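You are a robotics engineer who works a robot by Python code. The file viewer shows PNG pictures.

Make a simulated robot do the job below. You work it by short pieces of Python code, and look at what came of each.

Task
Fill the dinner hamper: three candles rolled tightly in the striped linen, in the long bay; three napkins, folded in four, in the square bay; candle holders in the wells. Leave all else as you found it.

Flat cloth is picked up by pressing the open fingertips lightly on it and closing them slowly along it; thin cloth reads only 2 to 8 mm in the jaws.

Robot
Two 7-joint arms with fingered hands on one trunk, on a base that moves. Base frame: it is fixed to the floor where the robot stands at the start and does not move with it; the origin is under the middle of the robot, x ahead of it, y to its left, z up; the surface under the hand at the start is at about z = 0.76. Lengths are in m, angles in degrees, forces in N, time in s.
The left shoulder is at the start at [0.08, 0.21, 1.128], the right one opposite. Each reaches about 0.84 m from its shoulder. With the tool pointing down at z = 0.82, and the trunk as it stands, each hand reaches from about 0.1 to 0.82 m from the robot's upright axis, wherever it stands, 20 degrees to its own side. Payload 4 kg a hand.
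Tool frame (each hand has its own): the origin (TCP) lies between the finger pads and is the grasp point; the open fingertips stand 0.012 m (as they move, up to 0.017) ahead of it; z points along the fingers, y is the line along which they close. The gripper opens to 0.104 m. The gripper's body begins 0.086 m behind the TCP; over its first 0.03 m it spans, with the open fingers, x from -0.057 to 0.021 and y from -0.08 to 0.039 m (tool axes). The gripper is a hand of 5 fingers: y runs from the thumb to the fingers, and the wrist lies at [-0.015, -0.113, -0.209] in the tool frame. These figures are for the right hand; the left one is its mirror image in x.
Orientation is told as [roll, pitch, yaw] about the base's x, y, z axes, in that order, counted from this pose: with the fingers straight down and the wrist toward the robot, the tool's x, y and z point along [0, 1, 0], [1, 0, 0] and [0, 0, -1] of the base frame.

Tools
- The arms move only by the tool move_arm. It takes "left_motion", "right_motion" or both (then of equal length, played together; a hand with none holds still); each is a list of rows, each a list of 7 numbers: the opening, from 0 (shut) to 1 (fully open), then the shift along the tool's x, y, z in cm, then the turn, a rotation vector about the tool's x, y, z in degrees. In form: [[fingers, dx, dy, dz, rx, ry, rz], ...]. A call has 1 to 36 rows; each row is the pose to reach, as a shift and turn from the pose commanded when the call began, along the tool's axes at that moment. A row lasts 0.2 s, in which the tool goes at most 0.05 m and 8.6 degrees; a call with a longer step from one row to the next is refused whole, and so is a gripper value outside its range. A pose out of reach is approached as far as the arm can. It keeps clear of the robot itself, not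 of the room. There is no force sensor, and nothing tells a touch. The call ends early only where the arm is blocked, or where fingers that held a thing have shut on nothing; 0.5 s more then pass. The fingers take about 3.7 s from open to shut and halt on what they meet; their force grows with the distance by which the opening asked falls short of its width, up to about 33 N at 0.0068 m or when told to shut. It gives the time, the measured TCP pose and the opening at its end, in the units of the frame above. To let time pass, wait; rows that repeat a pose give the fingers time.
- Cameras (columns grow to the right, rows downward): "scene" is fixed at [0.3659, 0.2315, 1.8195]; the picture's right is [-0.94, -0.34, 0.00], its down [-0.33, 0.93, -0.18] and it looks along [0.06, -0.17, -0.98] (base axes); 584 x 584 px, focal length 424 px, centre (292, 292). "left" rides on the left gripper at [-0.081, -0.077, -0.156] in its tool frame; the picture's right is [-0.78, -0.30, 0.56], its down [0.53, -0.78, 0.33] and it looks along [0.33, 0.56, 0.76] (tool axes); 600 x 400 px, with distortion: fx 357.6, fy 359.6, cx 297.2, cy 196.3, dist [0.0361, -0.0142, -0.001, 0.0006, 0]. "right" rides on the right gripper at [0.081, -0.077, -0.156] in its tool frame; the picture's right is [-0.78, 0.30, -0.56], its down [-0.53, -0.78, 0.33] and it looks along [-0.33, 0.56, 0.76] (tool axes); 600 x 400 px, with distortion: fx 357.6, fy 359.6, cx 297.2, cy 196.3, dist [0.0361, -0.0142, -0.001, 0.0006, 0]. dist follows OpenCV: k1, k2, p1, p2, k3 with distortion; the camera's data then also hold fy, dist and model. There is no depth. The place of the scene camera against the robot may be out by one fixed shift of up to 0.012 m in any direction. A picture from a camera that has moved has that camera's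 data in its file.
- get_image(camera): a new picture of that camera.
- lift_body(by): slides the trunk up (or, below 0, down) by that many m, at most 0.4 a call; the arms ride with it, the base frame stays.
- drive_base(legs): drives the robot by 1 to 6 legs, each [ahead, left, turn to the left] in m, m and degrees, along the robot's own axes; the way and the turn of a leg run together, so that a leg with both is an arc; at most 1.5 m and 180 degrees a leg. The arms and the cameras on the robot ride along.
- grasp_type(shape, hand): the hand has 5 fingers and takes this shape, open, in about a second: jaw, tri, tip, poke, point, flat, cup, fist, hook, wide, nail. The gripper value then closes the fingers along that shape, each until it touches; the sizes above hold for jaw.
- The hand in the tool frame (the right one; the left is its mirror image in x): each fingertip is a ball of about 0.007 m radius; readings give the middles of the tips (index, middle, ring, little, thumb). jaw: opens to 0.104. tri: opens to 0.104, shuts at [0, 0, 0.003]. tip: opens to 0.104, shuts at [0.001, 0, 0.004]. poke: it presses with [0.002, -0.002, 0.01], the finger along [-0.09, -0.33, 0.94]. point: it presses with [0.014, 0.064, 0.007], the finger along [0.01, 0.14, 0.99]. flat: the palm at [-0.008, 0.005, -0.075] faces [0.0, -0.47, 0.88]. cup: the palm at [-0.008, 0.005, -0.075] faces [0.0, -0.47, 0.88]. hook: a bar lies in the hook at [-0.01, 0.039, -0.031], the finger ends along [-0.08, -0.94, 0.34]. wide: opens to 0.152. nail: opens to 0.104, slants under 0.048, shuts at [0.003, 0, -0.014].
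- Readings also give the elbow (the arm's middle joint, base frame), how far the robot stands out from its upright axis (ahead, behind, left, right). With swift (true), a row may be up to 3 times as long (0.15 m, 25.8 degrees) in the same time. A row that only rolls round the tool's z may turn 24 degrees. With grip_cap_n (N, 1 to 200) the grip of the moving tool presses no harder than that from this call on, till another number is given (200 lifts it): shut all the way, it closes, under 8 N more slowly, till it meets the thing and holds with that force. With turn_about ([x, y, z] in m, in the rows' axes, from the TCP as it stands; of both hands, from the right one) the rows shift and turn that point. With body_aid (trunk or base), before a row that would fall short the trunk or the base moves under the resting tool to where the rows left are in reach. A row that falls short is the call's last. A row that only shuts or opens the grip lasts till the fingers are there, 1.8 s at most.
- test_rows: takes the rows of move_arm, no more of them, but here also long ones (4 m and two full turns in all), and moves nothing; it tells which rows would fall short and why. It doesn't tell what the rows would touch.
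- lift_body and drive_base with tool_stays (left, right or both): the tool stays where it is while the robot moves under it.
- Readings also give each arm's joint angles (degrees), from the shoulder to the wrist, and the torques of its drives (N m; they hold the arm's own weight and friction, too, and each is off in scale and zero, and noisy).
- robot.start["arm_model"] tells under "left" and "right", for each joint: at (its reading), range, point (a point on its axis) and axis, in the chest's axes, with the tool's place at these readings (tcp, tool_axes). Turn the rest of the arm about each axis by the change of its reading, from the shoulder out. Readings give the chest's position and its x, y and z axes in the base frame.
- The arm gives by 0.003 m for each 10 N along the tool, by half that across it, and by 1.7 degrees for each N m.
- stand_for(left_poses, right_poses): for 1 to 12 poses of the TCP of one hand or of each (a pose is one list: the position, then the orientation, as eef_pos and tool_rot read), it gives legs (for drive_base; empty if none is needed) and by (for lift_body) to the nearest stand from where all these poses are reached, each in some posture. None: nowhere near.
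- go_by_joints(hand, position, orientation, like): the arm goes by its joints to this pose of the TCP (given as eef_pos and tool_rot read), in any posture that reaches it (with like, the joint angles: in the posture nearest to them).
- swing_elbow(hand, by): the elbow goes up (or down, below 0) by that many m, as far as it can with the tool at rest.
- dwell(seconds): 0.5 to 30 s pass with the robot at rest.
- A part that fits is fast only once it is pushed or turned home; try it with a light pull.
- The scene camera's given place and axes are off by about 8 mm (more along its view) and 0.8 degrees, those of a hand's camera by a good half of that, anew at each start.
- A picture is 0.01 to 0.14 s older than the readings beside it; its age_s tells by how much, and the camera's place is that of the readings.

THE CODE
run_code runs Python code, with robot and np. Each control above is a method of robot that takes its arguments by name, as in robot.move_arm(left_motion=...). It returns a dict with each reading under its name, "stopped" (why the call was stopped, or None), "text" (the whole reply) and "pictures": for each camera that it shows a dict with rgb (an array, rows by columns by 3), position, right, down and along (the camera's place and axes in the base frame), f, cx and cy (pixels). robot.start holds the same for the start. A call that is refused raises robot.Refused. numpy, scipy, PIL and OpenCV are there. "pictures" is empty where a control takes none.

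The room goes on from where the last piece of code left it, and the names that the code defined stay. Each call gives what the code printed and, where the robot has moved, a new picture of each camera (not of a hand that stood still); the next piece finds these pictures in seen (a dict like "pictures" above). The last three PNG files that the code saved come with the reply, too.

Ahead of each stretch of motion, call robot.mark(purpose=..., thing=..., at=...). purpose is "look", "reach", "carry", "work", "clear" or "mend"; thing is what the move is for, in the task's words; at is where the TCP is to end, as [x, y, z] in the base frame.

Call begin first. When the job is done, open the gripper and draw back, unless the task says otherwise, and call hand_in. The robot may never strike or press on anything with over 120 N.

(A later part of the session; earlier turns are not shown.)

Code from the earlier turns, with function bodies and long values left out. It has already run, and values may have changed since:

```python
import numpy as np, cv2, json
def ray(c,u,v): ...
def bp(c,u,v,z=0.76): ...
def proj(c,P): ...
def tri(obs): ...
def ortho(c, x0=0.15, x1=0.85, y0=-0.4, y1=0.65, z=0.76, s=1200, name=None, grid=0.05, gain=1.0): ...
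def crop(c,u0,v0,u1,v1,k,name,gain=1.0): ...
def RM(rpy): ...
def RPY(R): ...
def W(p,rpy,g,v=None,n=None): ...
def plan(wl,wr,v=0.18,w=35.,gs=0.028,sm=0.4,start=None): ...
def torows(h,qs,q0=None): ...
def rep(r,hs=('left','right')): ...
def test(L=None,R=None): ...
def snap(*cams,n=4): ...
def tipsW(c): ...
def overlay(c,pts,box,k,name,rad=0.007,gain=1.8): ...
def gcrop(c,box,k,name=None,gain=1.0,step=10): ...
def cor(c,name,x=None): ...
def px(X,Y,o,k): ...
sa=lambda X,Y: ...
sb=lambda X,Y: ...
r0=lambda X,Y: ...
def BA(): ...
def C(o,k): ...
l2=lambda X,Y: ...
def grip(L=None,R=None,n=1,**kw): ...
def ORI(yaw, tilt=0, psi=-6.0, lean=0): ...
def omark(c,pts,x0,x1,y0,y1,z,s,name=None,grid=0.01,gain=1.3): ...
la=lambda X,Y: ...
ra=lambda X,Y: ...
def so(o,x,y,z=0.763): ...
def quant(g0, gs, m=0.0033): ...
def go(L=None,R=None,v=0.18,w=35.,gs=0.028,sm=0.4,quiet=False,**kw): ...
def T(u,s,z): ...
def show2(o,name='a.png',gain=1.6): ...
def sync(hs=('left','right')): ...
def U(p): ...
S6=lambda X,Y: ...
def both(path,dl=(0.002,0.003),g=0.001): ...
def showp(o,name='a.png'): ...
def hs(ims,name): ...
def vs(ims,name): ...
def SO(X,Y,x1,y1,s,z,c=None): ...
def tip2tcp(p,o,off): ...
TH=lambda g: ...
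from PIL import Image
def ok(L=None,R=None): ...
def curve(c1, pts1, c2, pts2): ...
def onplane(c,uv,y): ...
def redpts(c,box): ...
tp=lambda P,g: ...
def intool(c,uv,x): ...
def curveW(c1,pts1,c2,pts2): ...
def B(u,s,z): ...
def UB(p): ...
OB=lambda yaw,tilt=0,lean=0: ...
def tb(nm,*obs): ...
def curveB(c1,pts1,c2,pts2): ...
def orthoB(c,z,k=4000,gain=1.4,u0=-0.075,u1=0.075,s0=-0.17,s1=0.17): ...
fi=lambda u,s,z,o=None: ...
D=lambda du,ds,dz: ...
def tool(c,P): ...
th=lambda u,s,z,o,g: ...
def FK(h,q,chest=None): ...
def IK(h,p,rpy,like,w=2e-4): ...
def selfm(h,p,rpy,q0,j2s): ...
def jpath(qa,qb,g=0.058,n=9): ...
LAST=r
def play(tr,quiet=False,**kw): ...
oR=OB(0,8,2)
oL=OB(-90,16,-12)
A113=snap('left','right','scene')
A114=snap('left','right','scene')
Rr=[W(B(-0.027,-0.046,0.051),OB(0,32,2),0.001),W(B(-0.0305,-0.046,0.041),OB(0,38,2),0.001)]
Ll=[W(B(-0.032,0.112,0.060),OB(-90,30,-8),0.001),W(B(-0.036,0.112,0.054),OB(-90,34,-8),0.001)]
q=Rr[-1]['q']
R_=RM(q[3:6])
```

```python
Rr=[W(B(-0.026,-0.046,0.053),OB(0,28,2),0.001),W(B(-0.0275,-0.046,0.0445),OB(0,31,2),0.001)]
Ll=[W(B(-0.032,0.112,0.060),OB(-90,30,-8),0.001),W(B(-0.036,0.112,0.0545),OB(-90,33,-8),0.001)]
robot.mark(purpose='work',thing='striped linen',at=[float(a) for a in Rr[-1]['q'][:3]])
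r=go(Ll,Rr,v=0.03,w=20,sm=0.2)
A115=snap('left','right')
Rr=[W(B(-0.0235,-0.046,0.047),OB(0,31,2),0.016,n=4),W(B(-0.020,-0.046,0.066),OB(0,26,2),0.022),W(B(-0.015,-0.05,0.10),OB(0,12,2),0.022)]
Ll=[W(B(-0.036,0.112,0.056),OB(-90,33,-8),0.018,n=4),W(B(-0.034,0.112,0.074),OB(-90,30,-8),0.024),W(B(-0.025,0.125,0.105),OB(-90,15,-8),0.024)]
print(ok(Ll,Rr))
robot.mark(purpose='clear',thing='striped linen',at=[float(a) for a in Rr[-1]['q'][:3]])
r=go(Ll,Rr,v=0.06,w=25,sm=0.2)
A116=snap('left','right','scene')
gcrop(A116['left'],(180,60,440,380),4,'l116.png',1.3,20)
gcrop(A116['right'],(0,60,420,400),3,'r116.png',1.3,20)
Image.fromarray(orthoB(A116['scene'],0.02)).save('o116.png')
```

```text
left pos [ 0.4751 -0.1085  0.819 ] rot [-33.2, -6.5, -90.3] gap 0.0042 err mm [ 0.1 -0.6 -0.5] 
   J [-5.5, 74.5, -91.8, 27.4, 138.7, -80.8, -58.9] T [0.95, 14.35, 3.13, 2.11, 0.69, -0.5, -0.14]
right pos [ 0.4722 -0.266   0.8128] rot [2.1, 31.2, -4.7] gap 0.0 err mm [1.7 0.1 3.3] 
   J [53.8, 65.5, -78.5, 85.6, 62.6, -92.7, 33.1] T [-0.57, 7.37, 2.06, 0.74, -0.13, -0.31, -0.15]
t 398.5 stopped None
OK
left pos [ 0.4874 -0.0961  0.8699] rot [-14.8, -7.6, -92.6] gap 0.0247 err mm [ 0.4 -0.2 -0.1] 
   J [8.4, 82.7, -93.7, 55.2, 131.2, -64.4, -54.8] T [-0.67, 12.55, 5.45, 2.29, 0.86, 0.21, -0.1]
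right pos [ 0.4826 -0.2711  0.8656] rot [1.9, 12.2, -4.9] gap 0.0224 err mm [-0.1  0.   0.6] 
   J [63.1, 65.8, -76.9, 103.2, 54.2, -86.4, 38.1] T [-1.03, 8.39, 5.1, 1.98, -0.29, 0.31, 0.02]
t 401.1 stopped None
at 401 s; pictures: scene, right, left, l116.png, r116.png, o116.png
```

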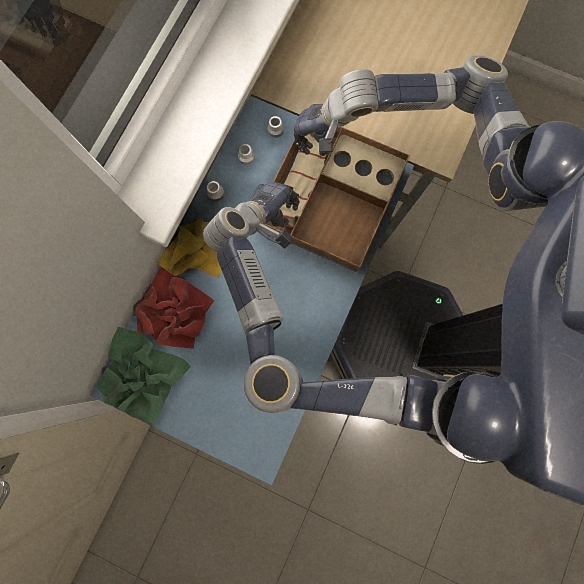

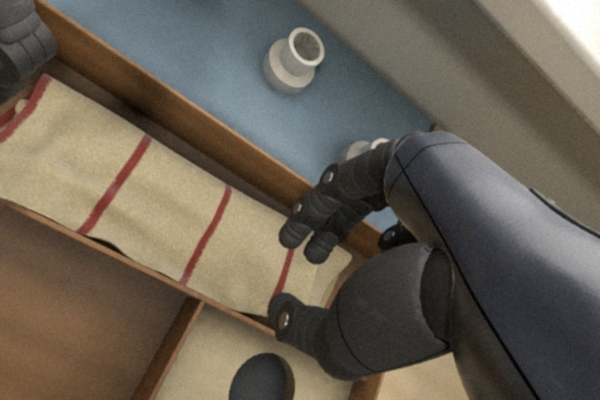

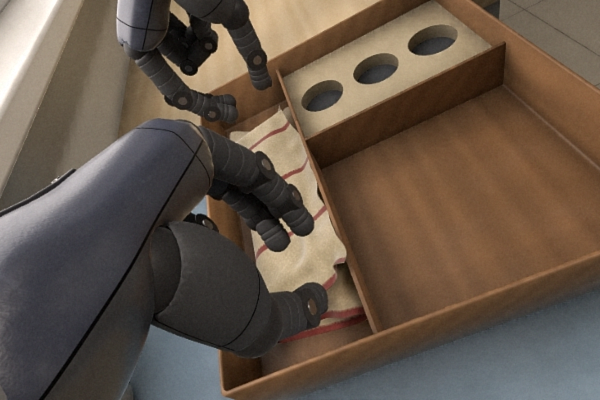

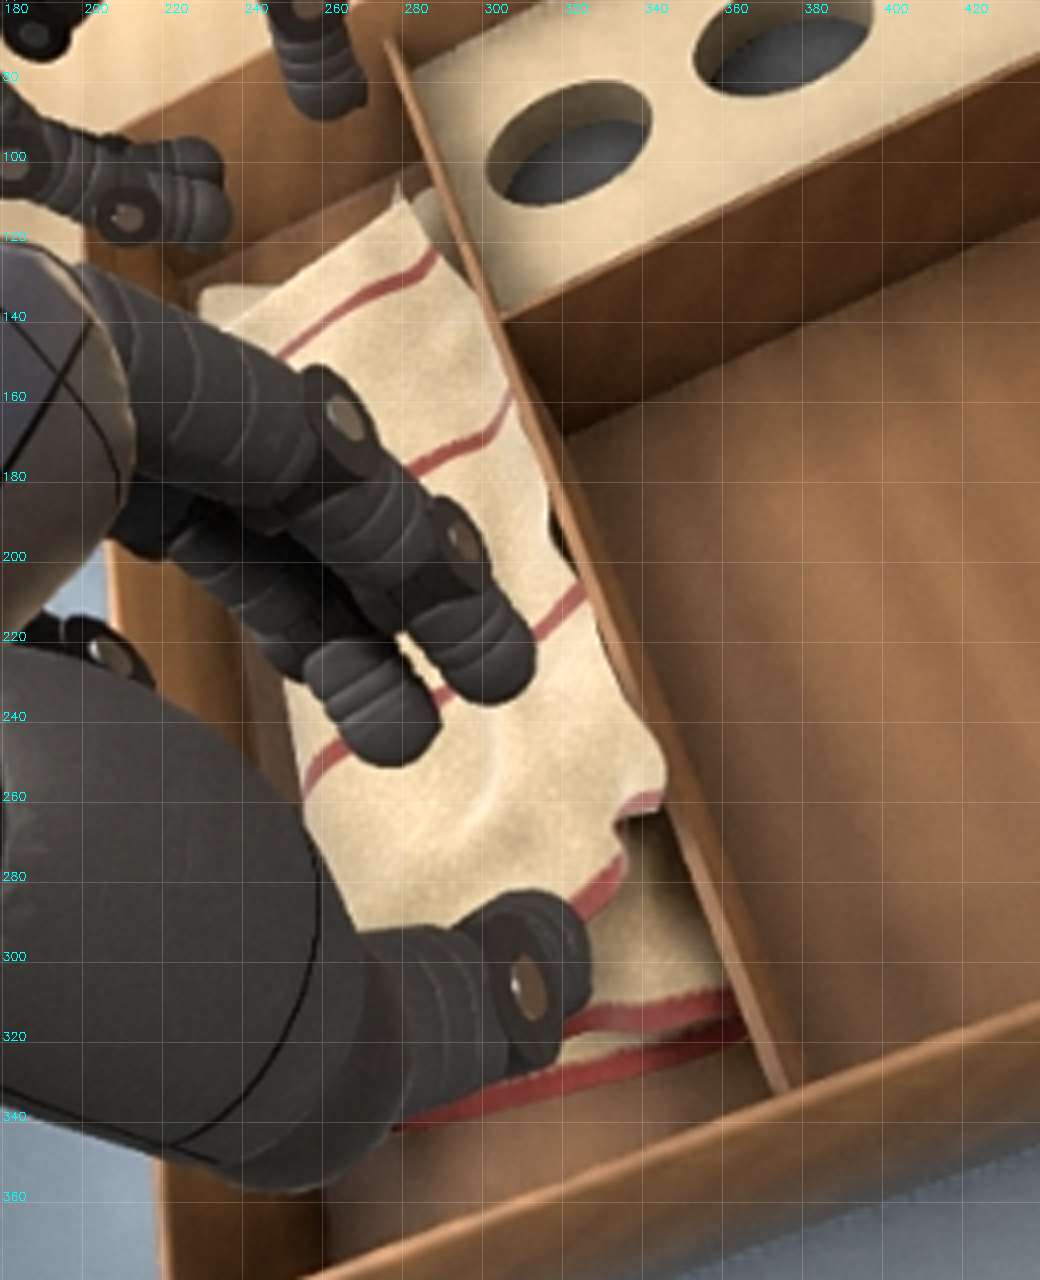

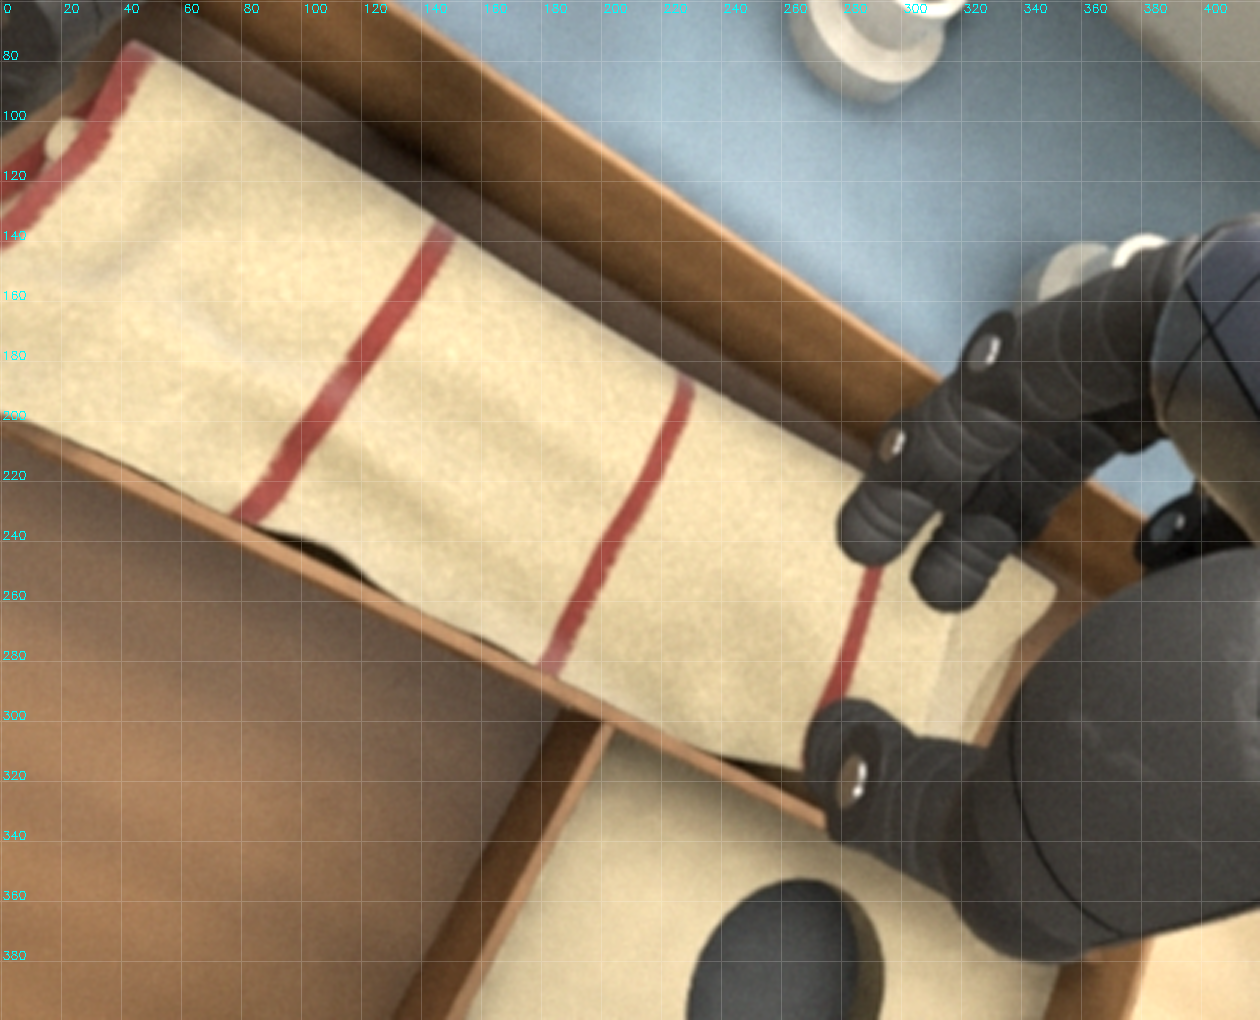

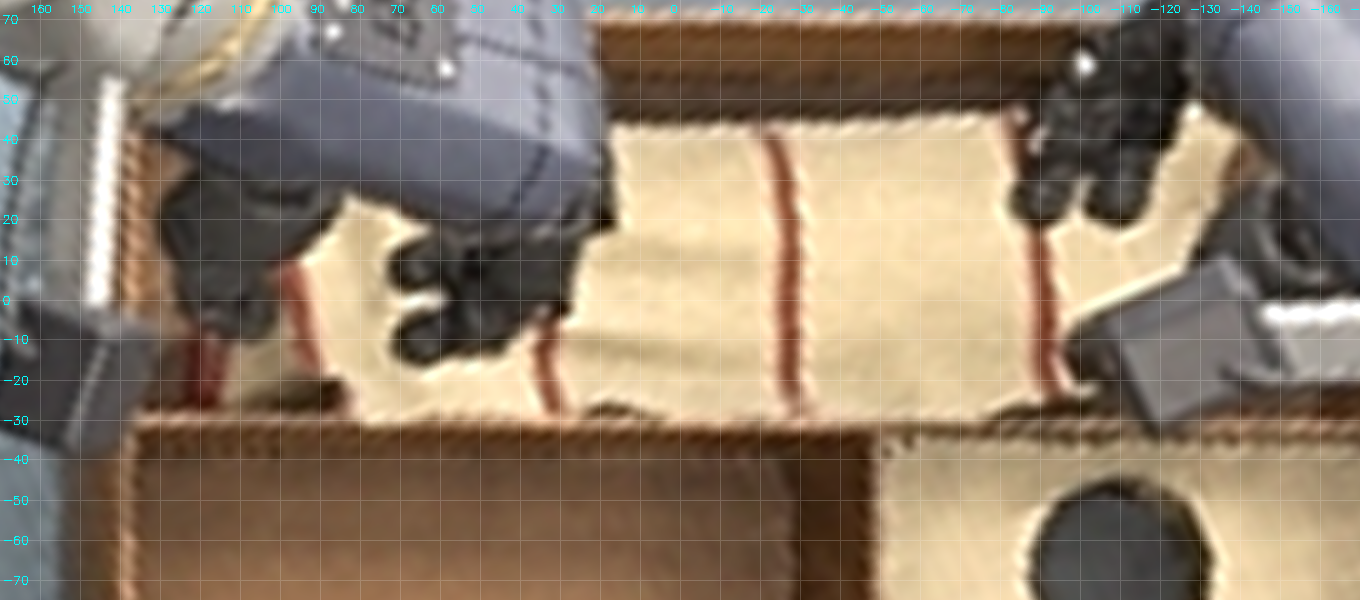

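```python
cl,cr=A116['left'],A116['right']
tb('s3 end',(cl,308,158),(cr,182,283))
tb('s2 end',(cl,324,207),(cr,81,232))
tb('s2 far',(cl,255,258),(cr,148,136))
tb('well',(cl,321,95),(cr,262,388))
print('s3');curveB(cl,[(305,165),(298,170),(290,173),(283,177)],cr,[(182,283),(192,262),(205,238),(218,213),(229,187)])
print('s2');curveB(cl,[(321,211),(315,217),(292,233),(266,246),(258,253)],cr,[(81,232),(95,215),(112,189),(130,162),(148,136)])
print('s4');curveB(cl,[(287,124),(282,129),(270,135),(260,141),(251,148)],cr,[(270,310),(277,294),(285,270),(291,250),(296,230)])
tb('thumb IP',(cl,257,61),(cr,284,320))
tb('DIP',(cl,211.5,113.5),(cr,296.5,207))
c=A116['right'];print('exp DIP',UB(c['tcp'][:3]+RM(c['tcp'][3:6])@np.array([0.0165,0.026,-0.009])))
gcrop(A115['right'],(100,60,450,400),3,'r115.png',1.3,20)
gcrop(A115['left'],(120,40,400,380),3,'l115.png',1.3,20)
```

```text
s3 end [-0.0432 -0.0124  0.039 ] [0.003 0.003]
s2 end [-0.0427  0.0496  0.043 ] [0.0031 0.0031]
s2 far [0.0312 0.0529 0.0208] [0.0026 0.0026]
well [-0.0778 -0.0898  0.0385] [0.0029 0.0029]
s3
  (305, 165) [190. 266.] [-0.0346 -0.013   0.0319] 0.0
  (298, 170) [196. 255.] [-0.0266 -0.0131  0.0298] 0.0001
  (290, 173) [202. 243.] [-0.0185 -0.0128  0.031 ] 0.0002
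  (283, 177) [207. 234.] [-0.011  -0.0127  0.0302] 0.0
s2
  (321, 211) [ 93. 217.] [-0.0357  0.0491  0.0391] 0.0
  (315, 217) [100. 207.] [-0.029   0.0495  0.0356] 0.0001
  (292, 233) [121. 175.] [-0.0056  0.051   0.0302] 0.0001
  (266, 246) [143. 143.] [0.0194 0.0516 0.0291] 0.0002
  (258, 253) [148. 136.] [0.0279 0.0523 0.0251] 0.0009
s4
  (287, 124) [273. 303.] [-0.0314 -0.0745  0.0357] 0.0001
  (282, 129) [277. 293.] [-0.0239 -0.0762  0.0315] 0.0
  (270, 135) [284. 274.] [-0.0101 -0.0741  0.033 ] 0.0
  (260, 141) [289. 258.] [ 0.002  -0.0725  0.033 ] 0.0
  (251, 148) [293. 242.] [ 0.0141 -0.0714  0.0308] 0.0
thumb IP [-0.042  -0.0431  0.1267] [0.0034 0.0034]
DIP [ 0.011  -0.0332  0.1095] [0.0029 0.0029]
exp DIP [ 0.0124 -0.0339  0.1044]
at 401 s; pictures: r115.png, l115.png
```

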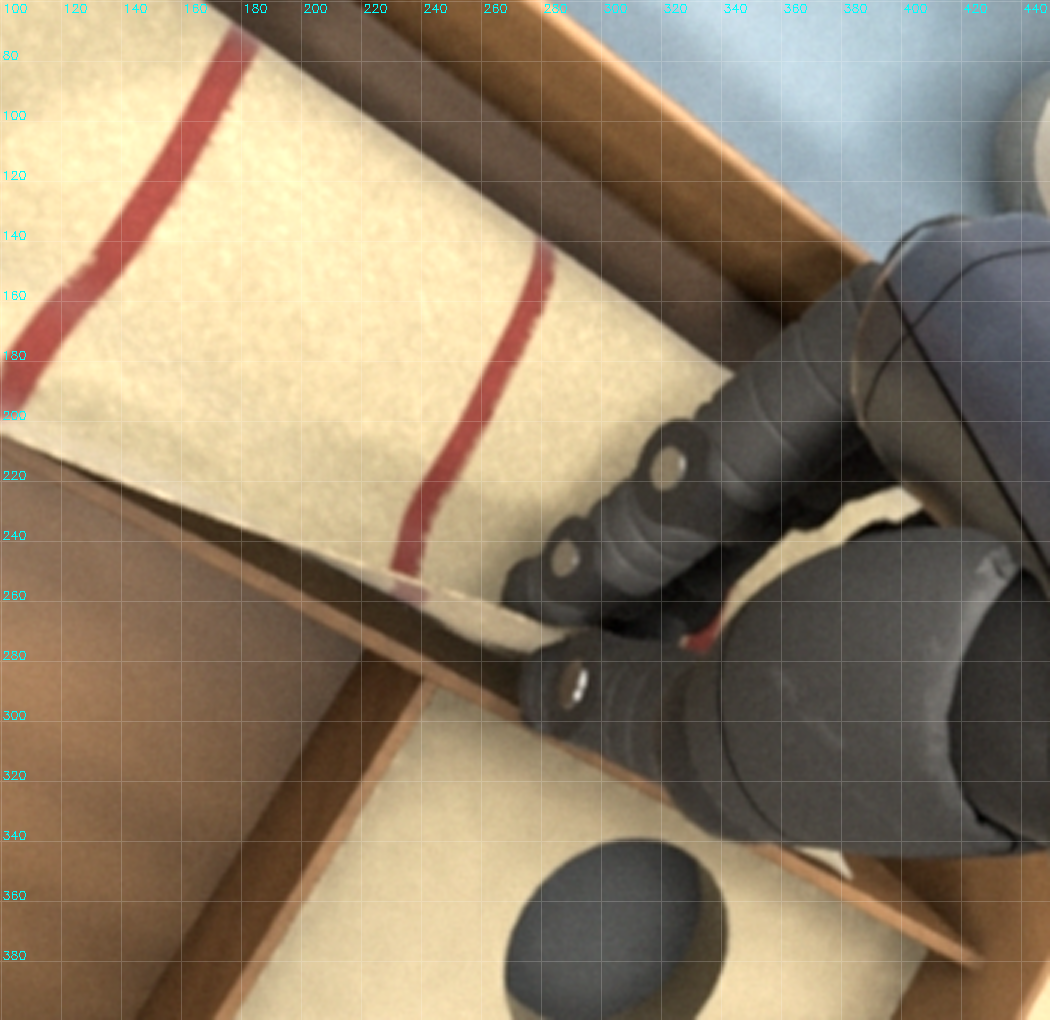

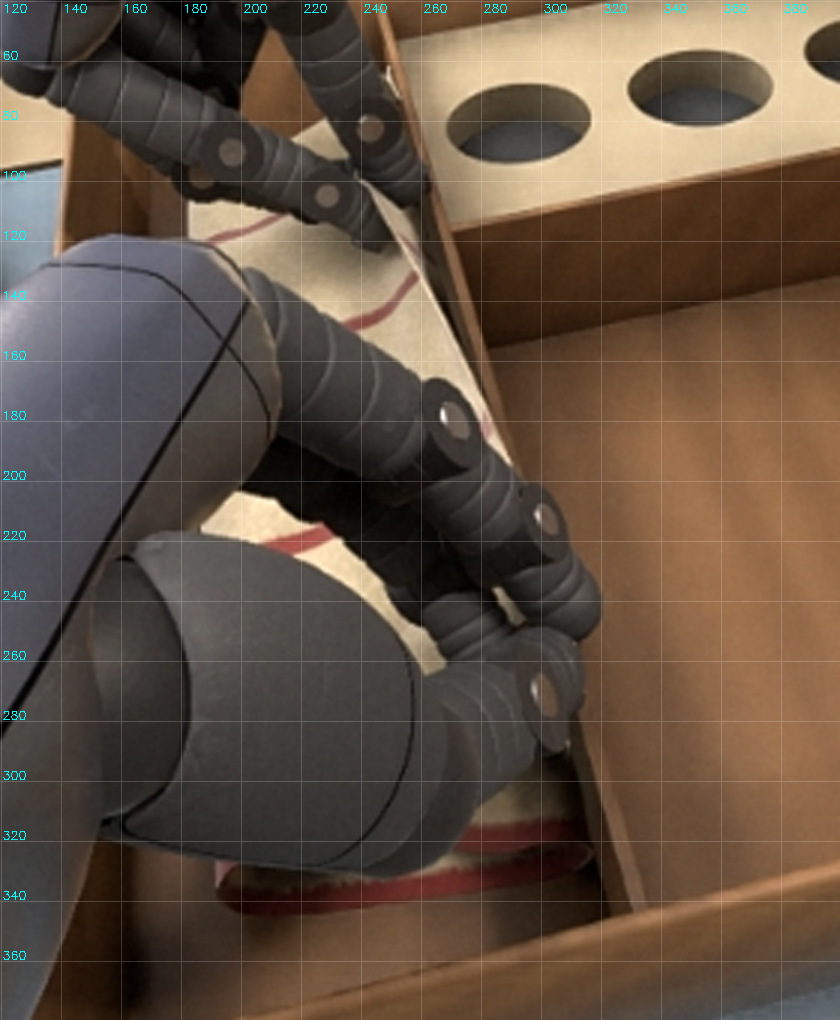

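```python
of=OB(0,21,1);g=0.056
fi=lambda u,s,z,o=None: tip2tcp(B(u,s,z),of if o is None else o,np.array([0,g/2+0.007,0.0035]))
Rr=[W(fi(-0.0368,-0.040,0.058),of,g),W(fi(-0.0370,-0.040,0.0285),of,g,v=0.035)]
oL=OB(-90,12,-8)
Ll=[W(B(-0.022,0.18,0.115),oL,0.024),W(B(-0.022,0.19,0.115),oL,0.024)]
print(ok(Ll,Rr))
robot.mark(purpose='work',thing='striped linen',at=[float(a) for a in Rr[-1]['q'][:3]])
r=go(Ll,Rr,v=0.08,w=25,sm=0.2)
A117=snap('left','right','scene')
print(np.round([UB(p) for p in tipsW(A117['right'])],4))
gcrop(A117['left'],(160,30,400,300),4,'l117.png',1.3,20)
gcrop(A117['right'],(60,60,420,400),3,'r117.png',1.3,20)
```

```text
OK
left pos [ 0.4955 -0.0316  0.8794] rot [-12.2, -7.9, -93.0] gap 0.0247 err mm [ 0.2 -0.3 -0.6] 
   J [19.0, 83.3, -93.0, 62.1, 130.0, -66.6, -58.1] T [0.05, 12.47, 5.93, 2.81, 0.85, 0.28, -0.07]
right pos [ 0.4308 -0.2561  0.8099] rot [0.9, 21.0, -4.7] gap 0.0567 err mm [0.6 0.7 0.6] 
   J [65.9, 60.4, -85.3, 105.6, 52.3, -88.7, 39.8] T [-0.53, 7.0, 4.31, 2.41, 0.01, -0.05, -0.07]
t 404.0 stopped None
[[-0.0358 -0.0309  0.0286]
 [-0.0358 -0.0481  0.0278]
 [-0.0557 -0.0646  0.0983]
 [-0.0542 -0.076   0.1052]
 [-0.1035 -0.0408  0.0553]]
at 404 s; pictures: scene, right, left, l117.png, r117.png
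```

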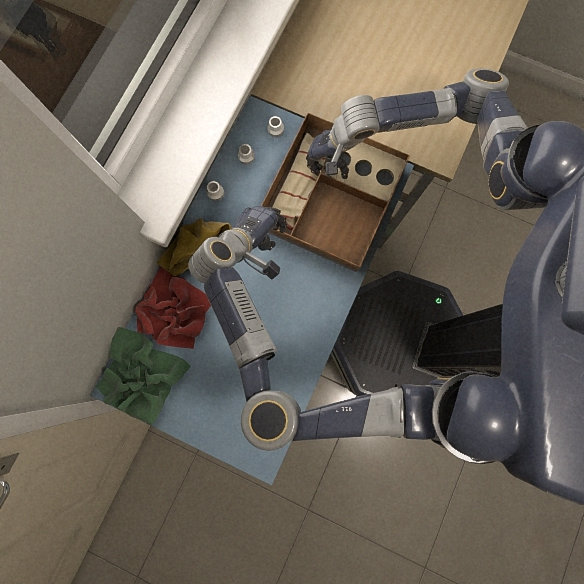

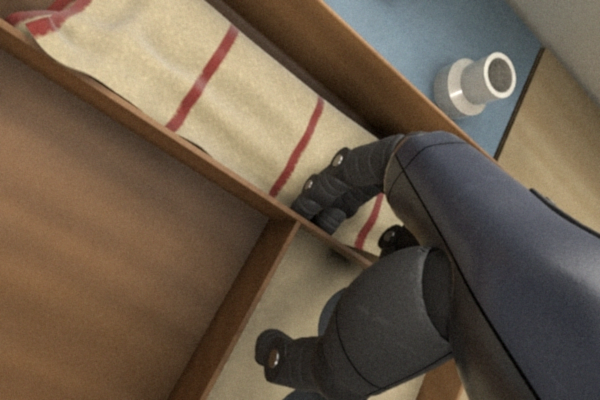

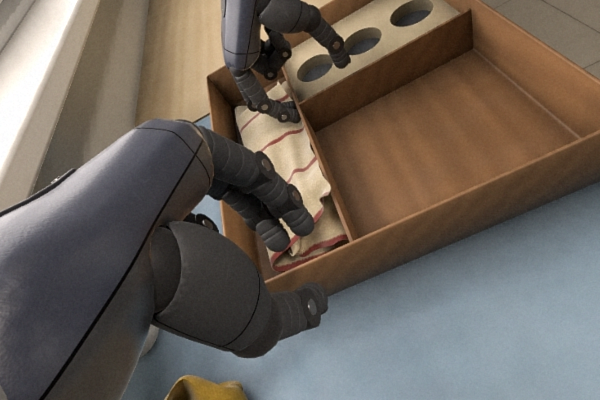

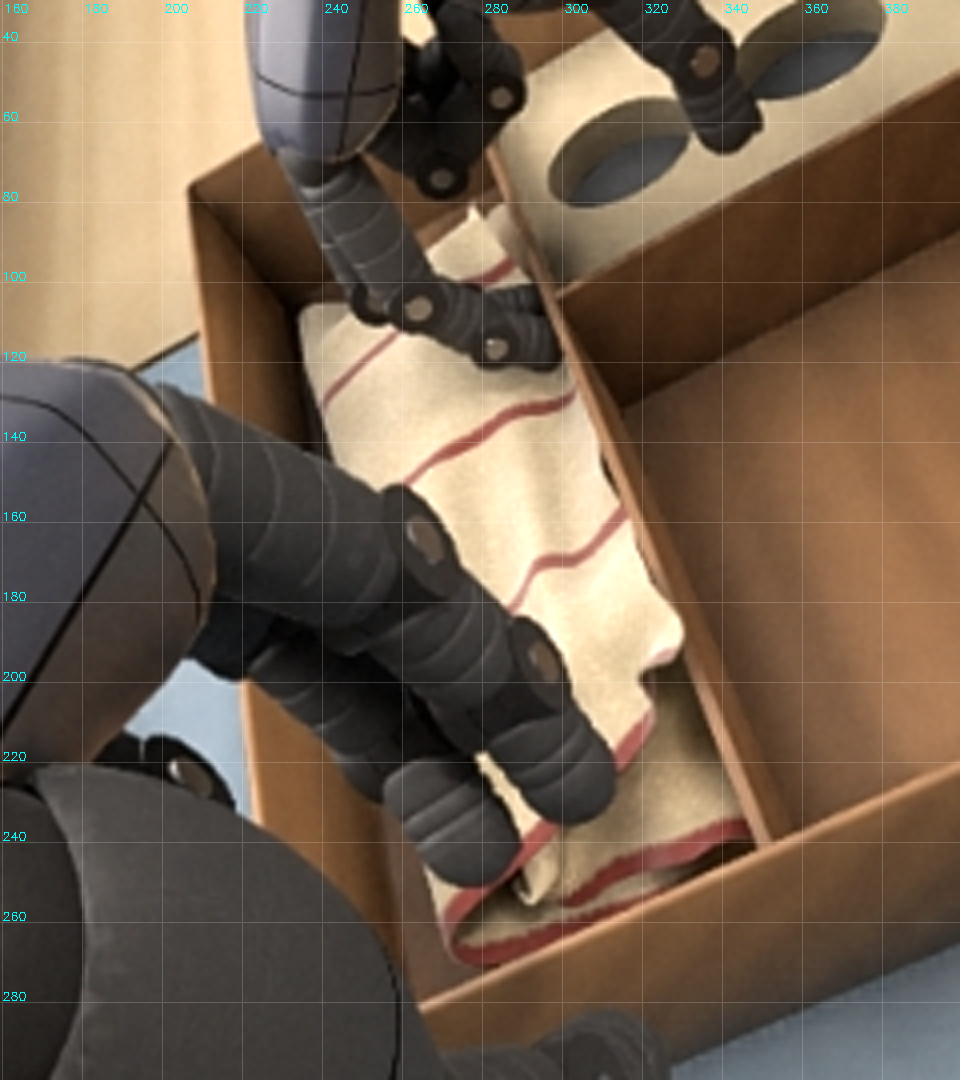

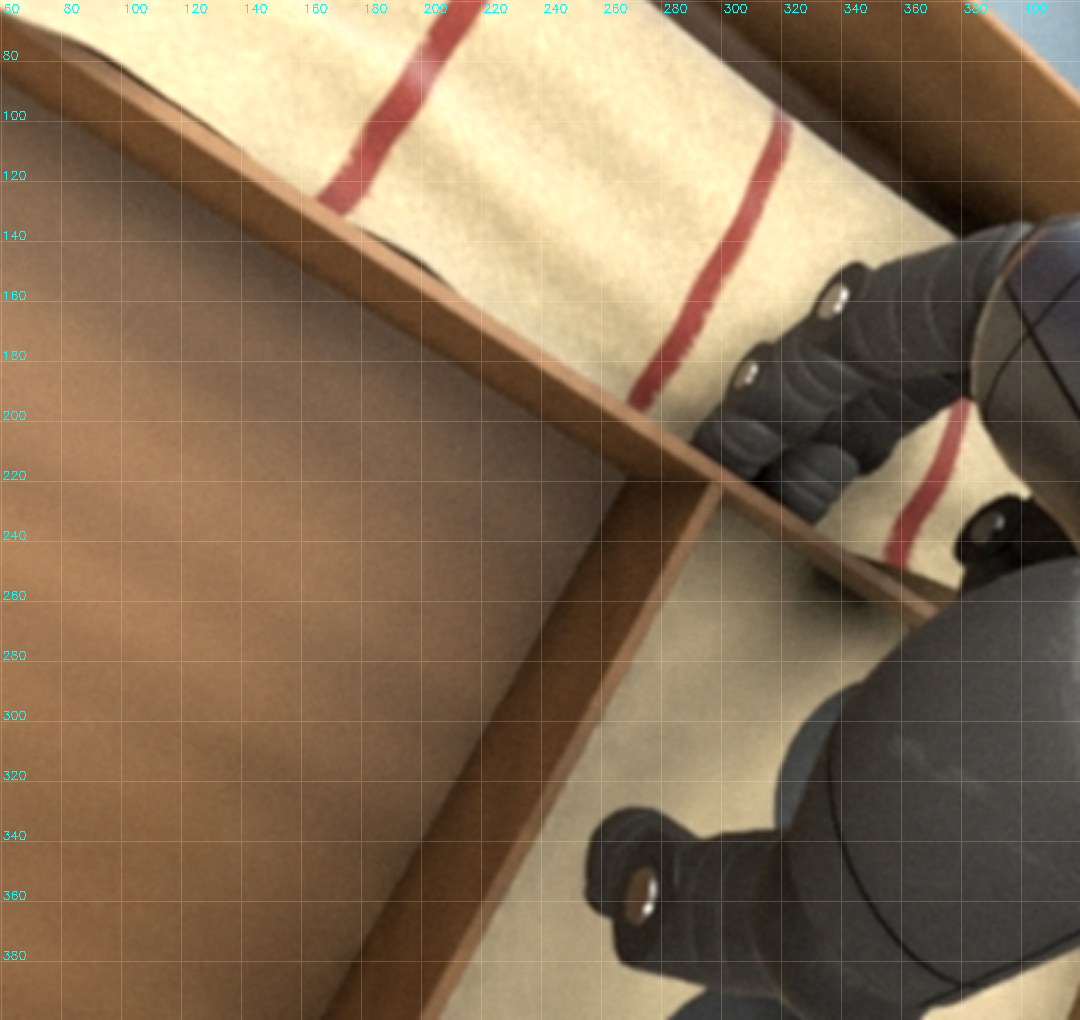

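```python
Rr=[W(fi(-0.0372,-0.040,0.0245),of,g,v=0.02),W(fi(-0.0365,-0.040,0.040),of,g,v=0.05),W(fi(-0.0360,-0.015,0.052),of,g),W(fi(-0.0368,0.010,0.050),of,g),W(fi(-0.0372,0.010,0.0250),of,g,v=0.04)]
print(ok(None,Rr))
robot.mark(purpose='work',thing='striped linen',at=[float(a) for a in Rr[-1]['q'][:3]])
r=go(None,Rr,v=0.09,w=25,sm=0.1)
A118=snap('left','right','scene')
print(np.round([UB(p) for p in tipsW(A118['right'])],4))
gcrop(A118['left'],(190,60,370,280),5,'l118.png',1.2,20)
gcrop(A118['right'],(100,60,460,400),3,'r118.png',1.2,20)
Image.fromarray(orthoB(A118['scene'],0.02)).save('o118.png')
```

```text
OK
right pos [ 0.4346 -0.2066  0.8081] rot [0.9, 20.8, -4.7] gap 0.0554 err mm [0.5 0.4 2.3] 
   J [57.4, 59.6, -85.3, 106.0, 49.7, -90.5, 48.2] T [-0.37, 5.88, 2.41, 1.68, -0.11, -0.11, -0.17]
t 406.3 stopped None
[[-0.0371  0.0188  0.0281]
 [-0.037   0.0015  0.0278]
 [-0.0561 -0.0149  0.0965]
 [-0.0547 -0.0263  0.1035]
 [-0.1038  0.0088  0.0534]]
at 406 s; pictures: scene, right, l118.png, r118.png, o118.png
```

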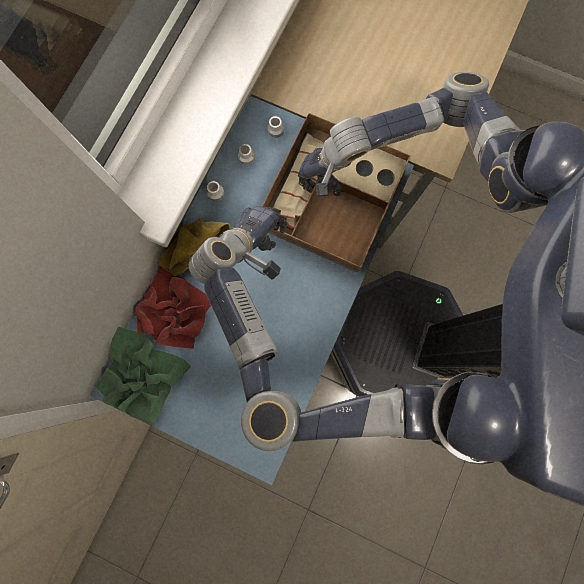

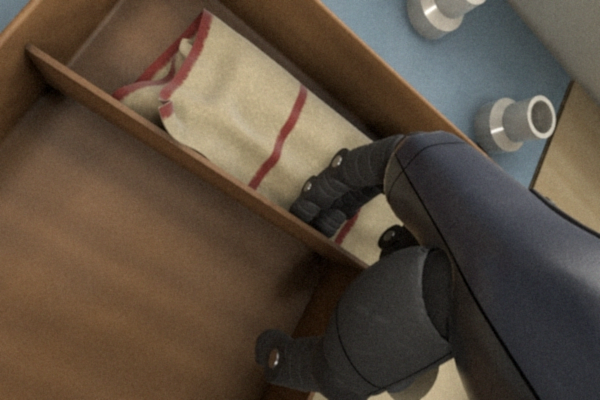

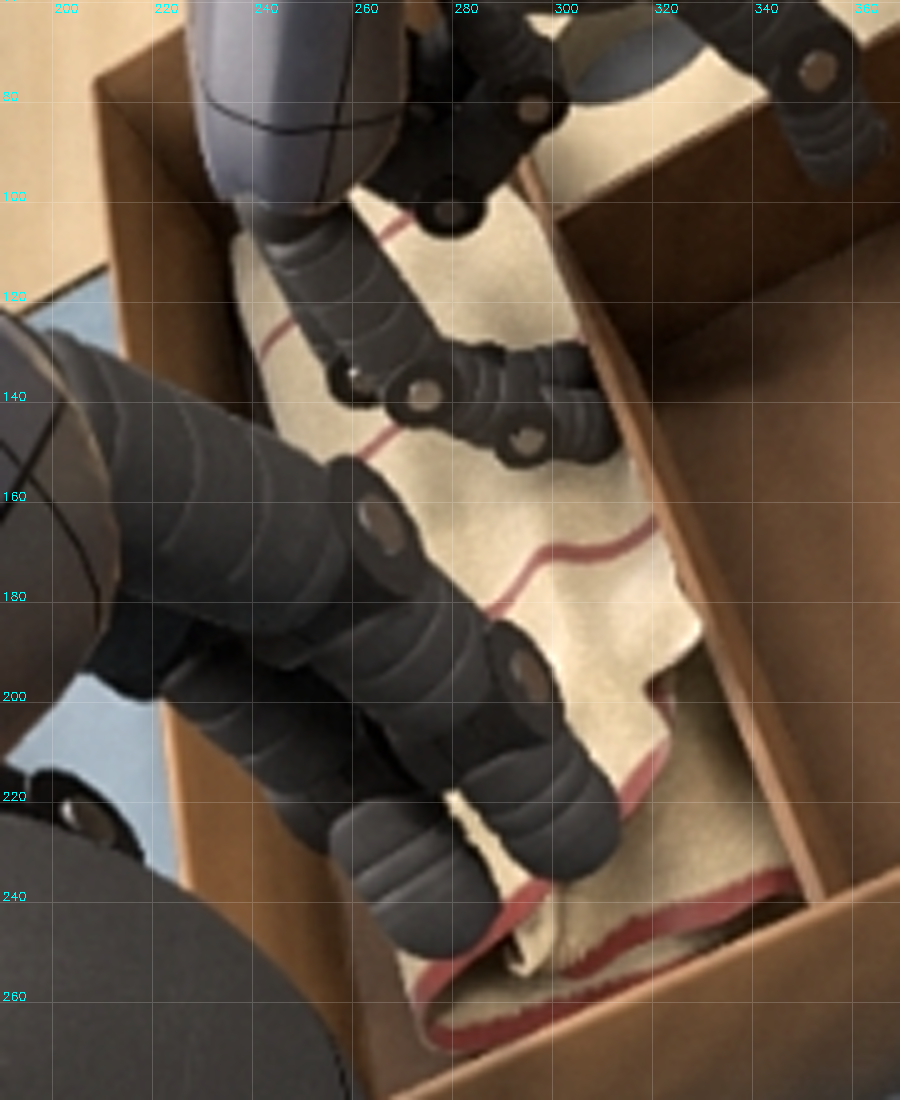

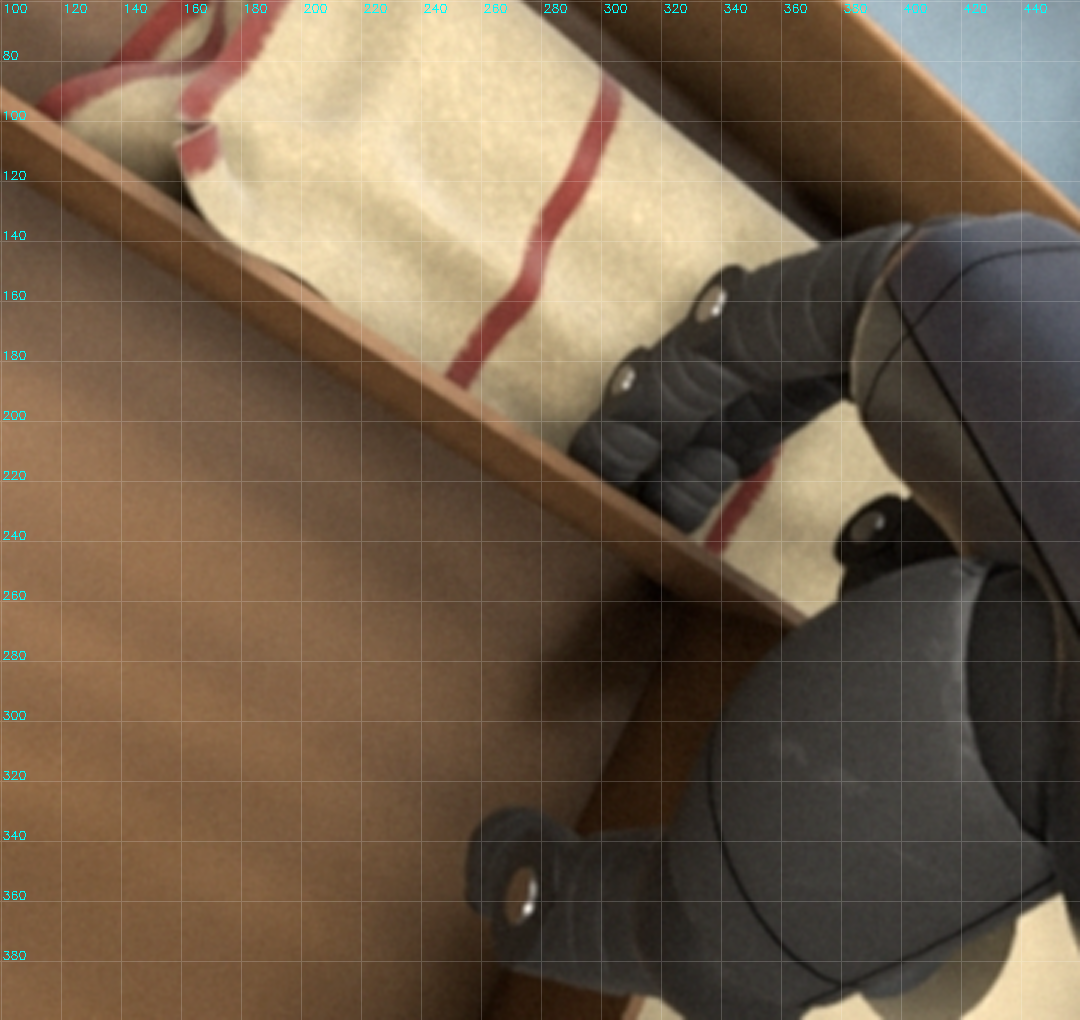

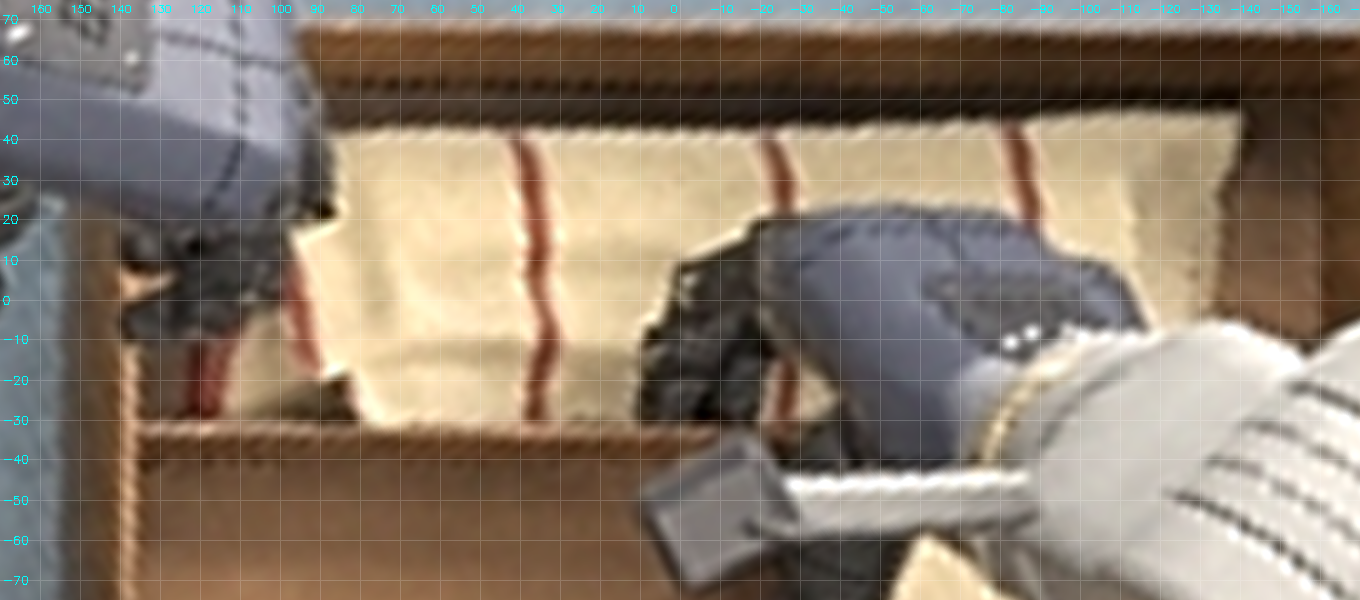

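```python
Rr=[W(fi(-0.0365,0.010,0.042),of,g,v=0.05),W(fi(-0.0360,0.040,0.058),of,g),W(fi(-0.0368,0.072,0.056),of,g),W(fi(-0.0372,0.072,0.0265),of,g,v=0.04),W(fi(-0.0372,0.072,0.0265),of,g,n=1),W(fi(-0.0360,0.072,0.050),of,g,v=0.05),W(fi(-0.035,0.03,0.125),OB(0,8,0),g)]
print(ok(None,Rr))
robot.mark(purpose='work',thing='striped linen',at=[float(a) for a in Rr[3]['q'][:3]])
r=go(None,Rr,v=0.09,w=25,sm=0.1)
A119=snap('left','right','scene')
gcrop(A119['left'],(190,60,370,280),5,'l119.png',1.2,20)
gcrop(A119['right'],(100,100,460,400),3,'r119.png',1.2,20)
Image.fromarray(orthoB(A119['scene'],0.02)).save('o119.png')
```

```text
OK
right pos [ 0.4374 -0.187   0.9065] rot [0.0, 8.2, -4.5] gap 0.0559 err mm [-0.6  0.2  0.7] 
   J [53.2, 68.9, -75.5, 118.7, 51.0, -98.1, 57.8] T [-0.65, 7.66, 4.67, 0.73, -0.5, 0.24, 0.04]
t 410.4 stopped None
at 410 s; pictures: scene, right, l119.png, r119.png, o119.png
```

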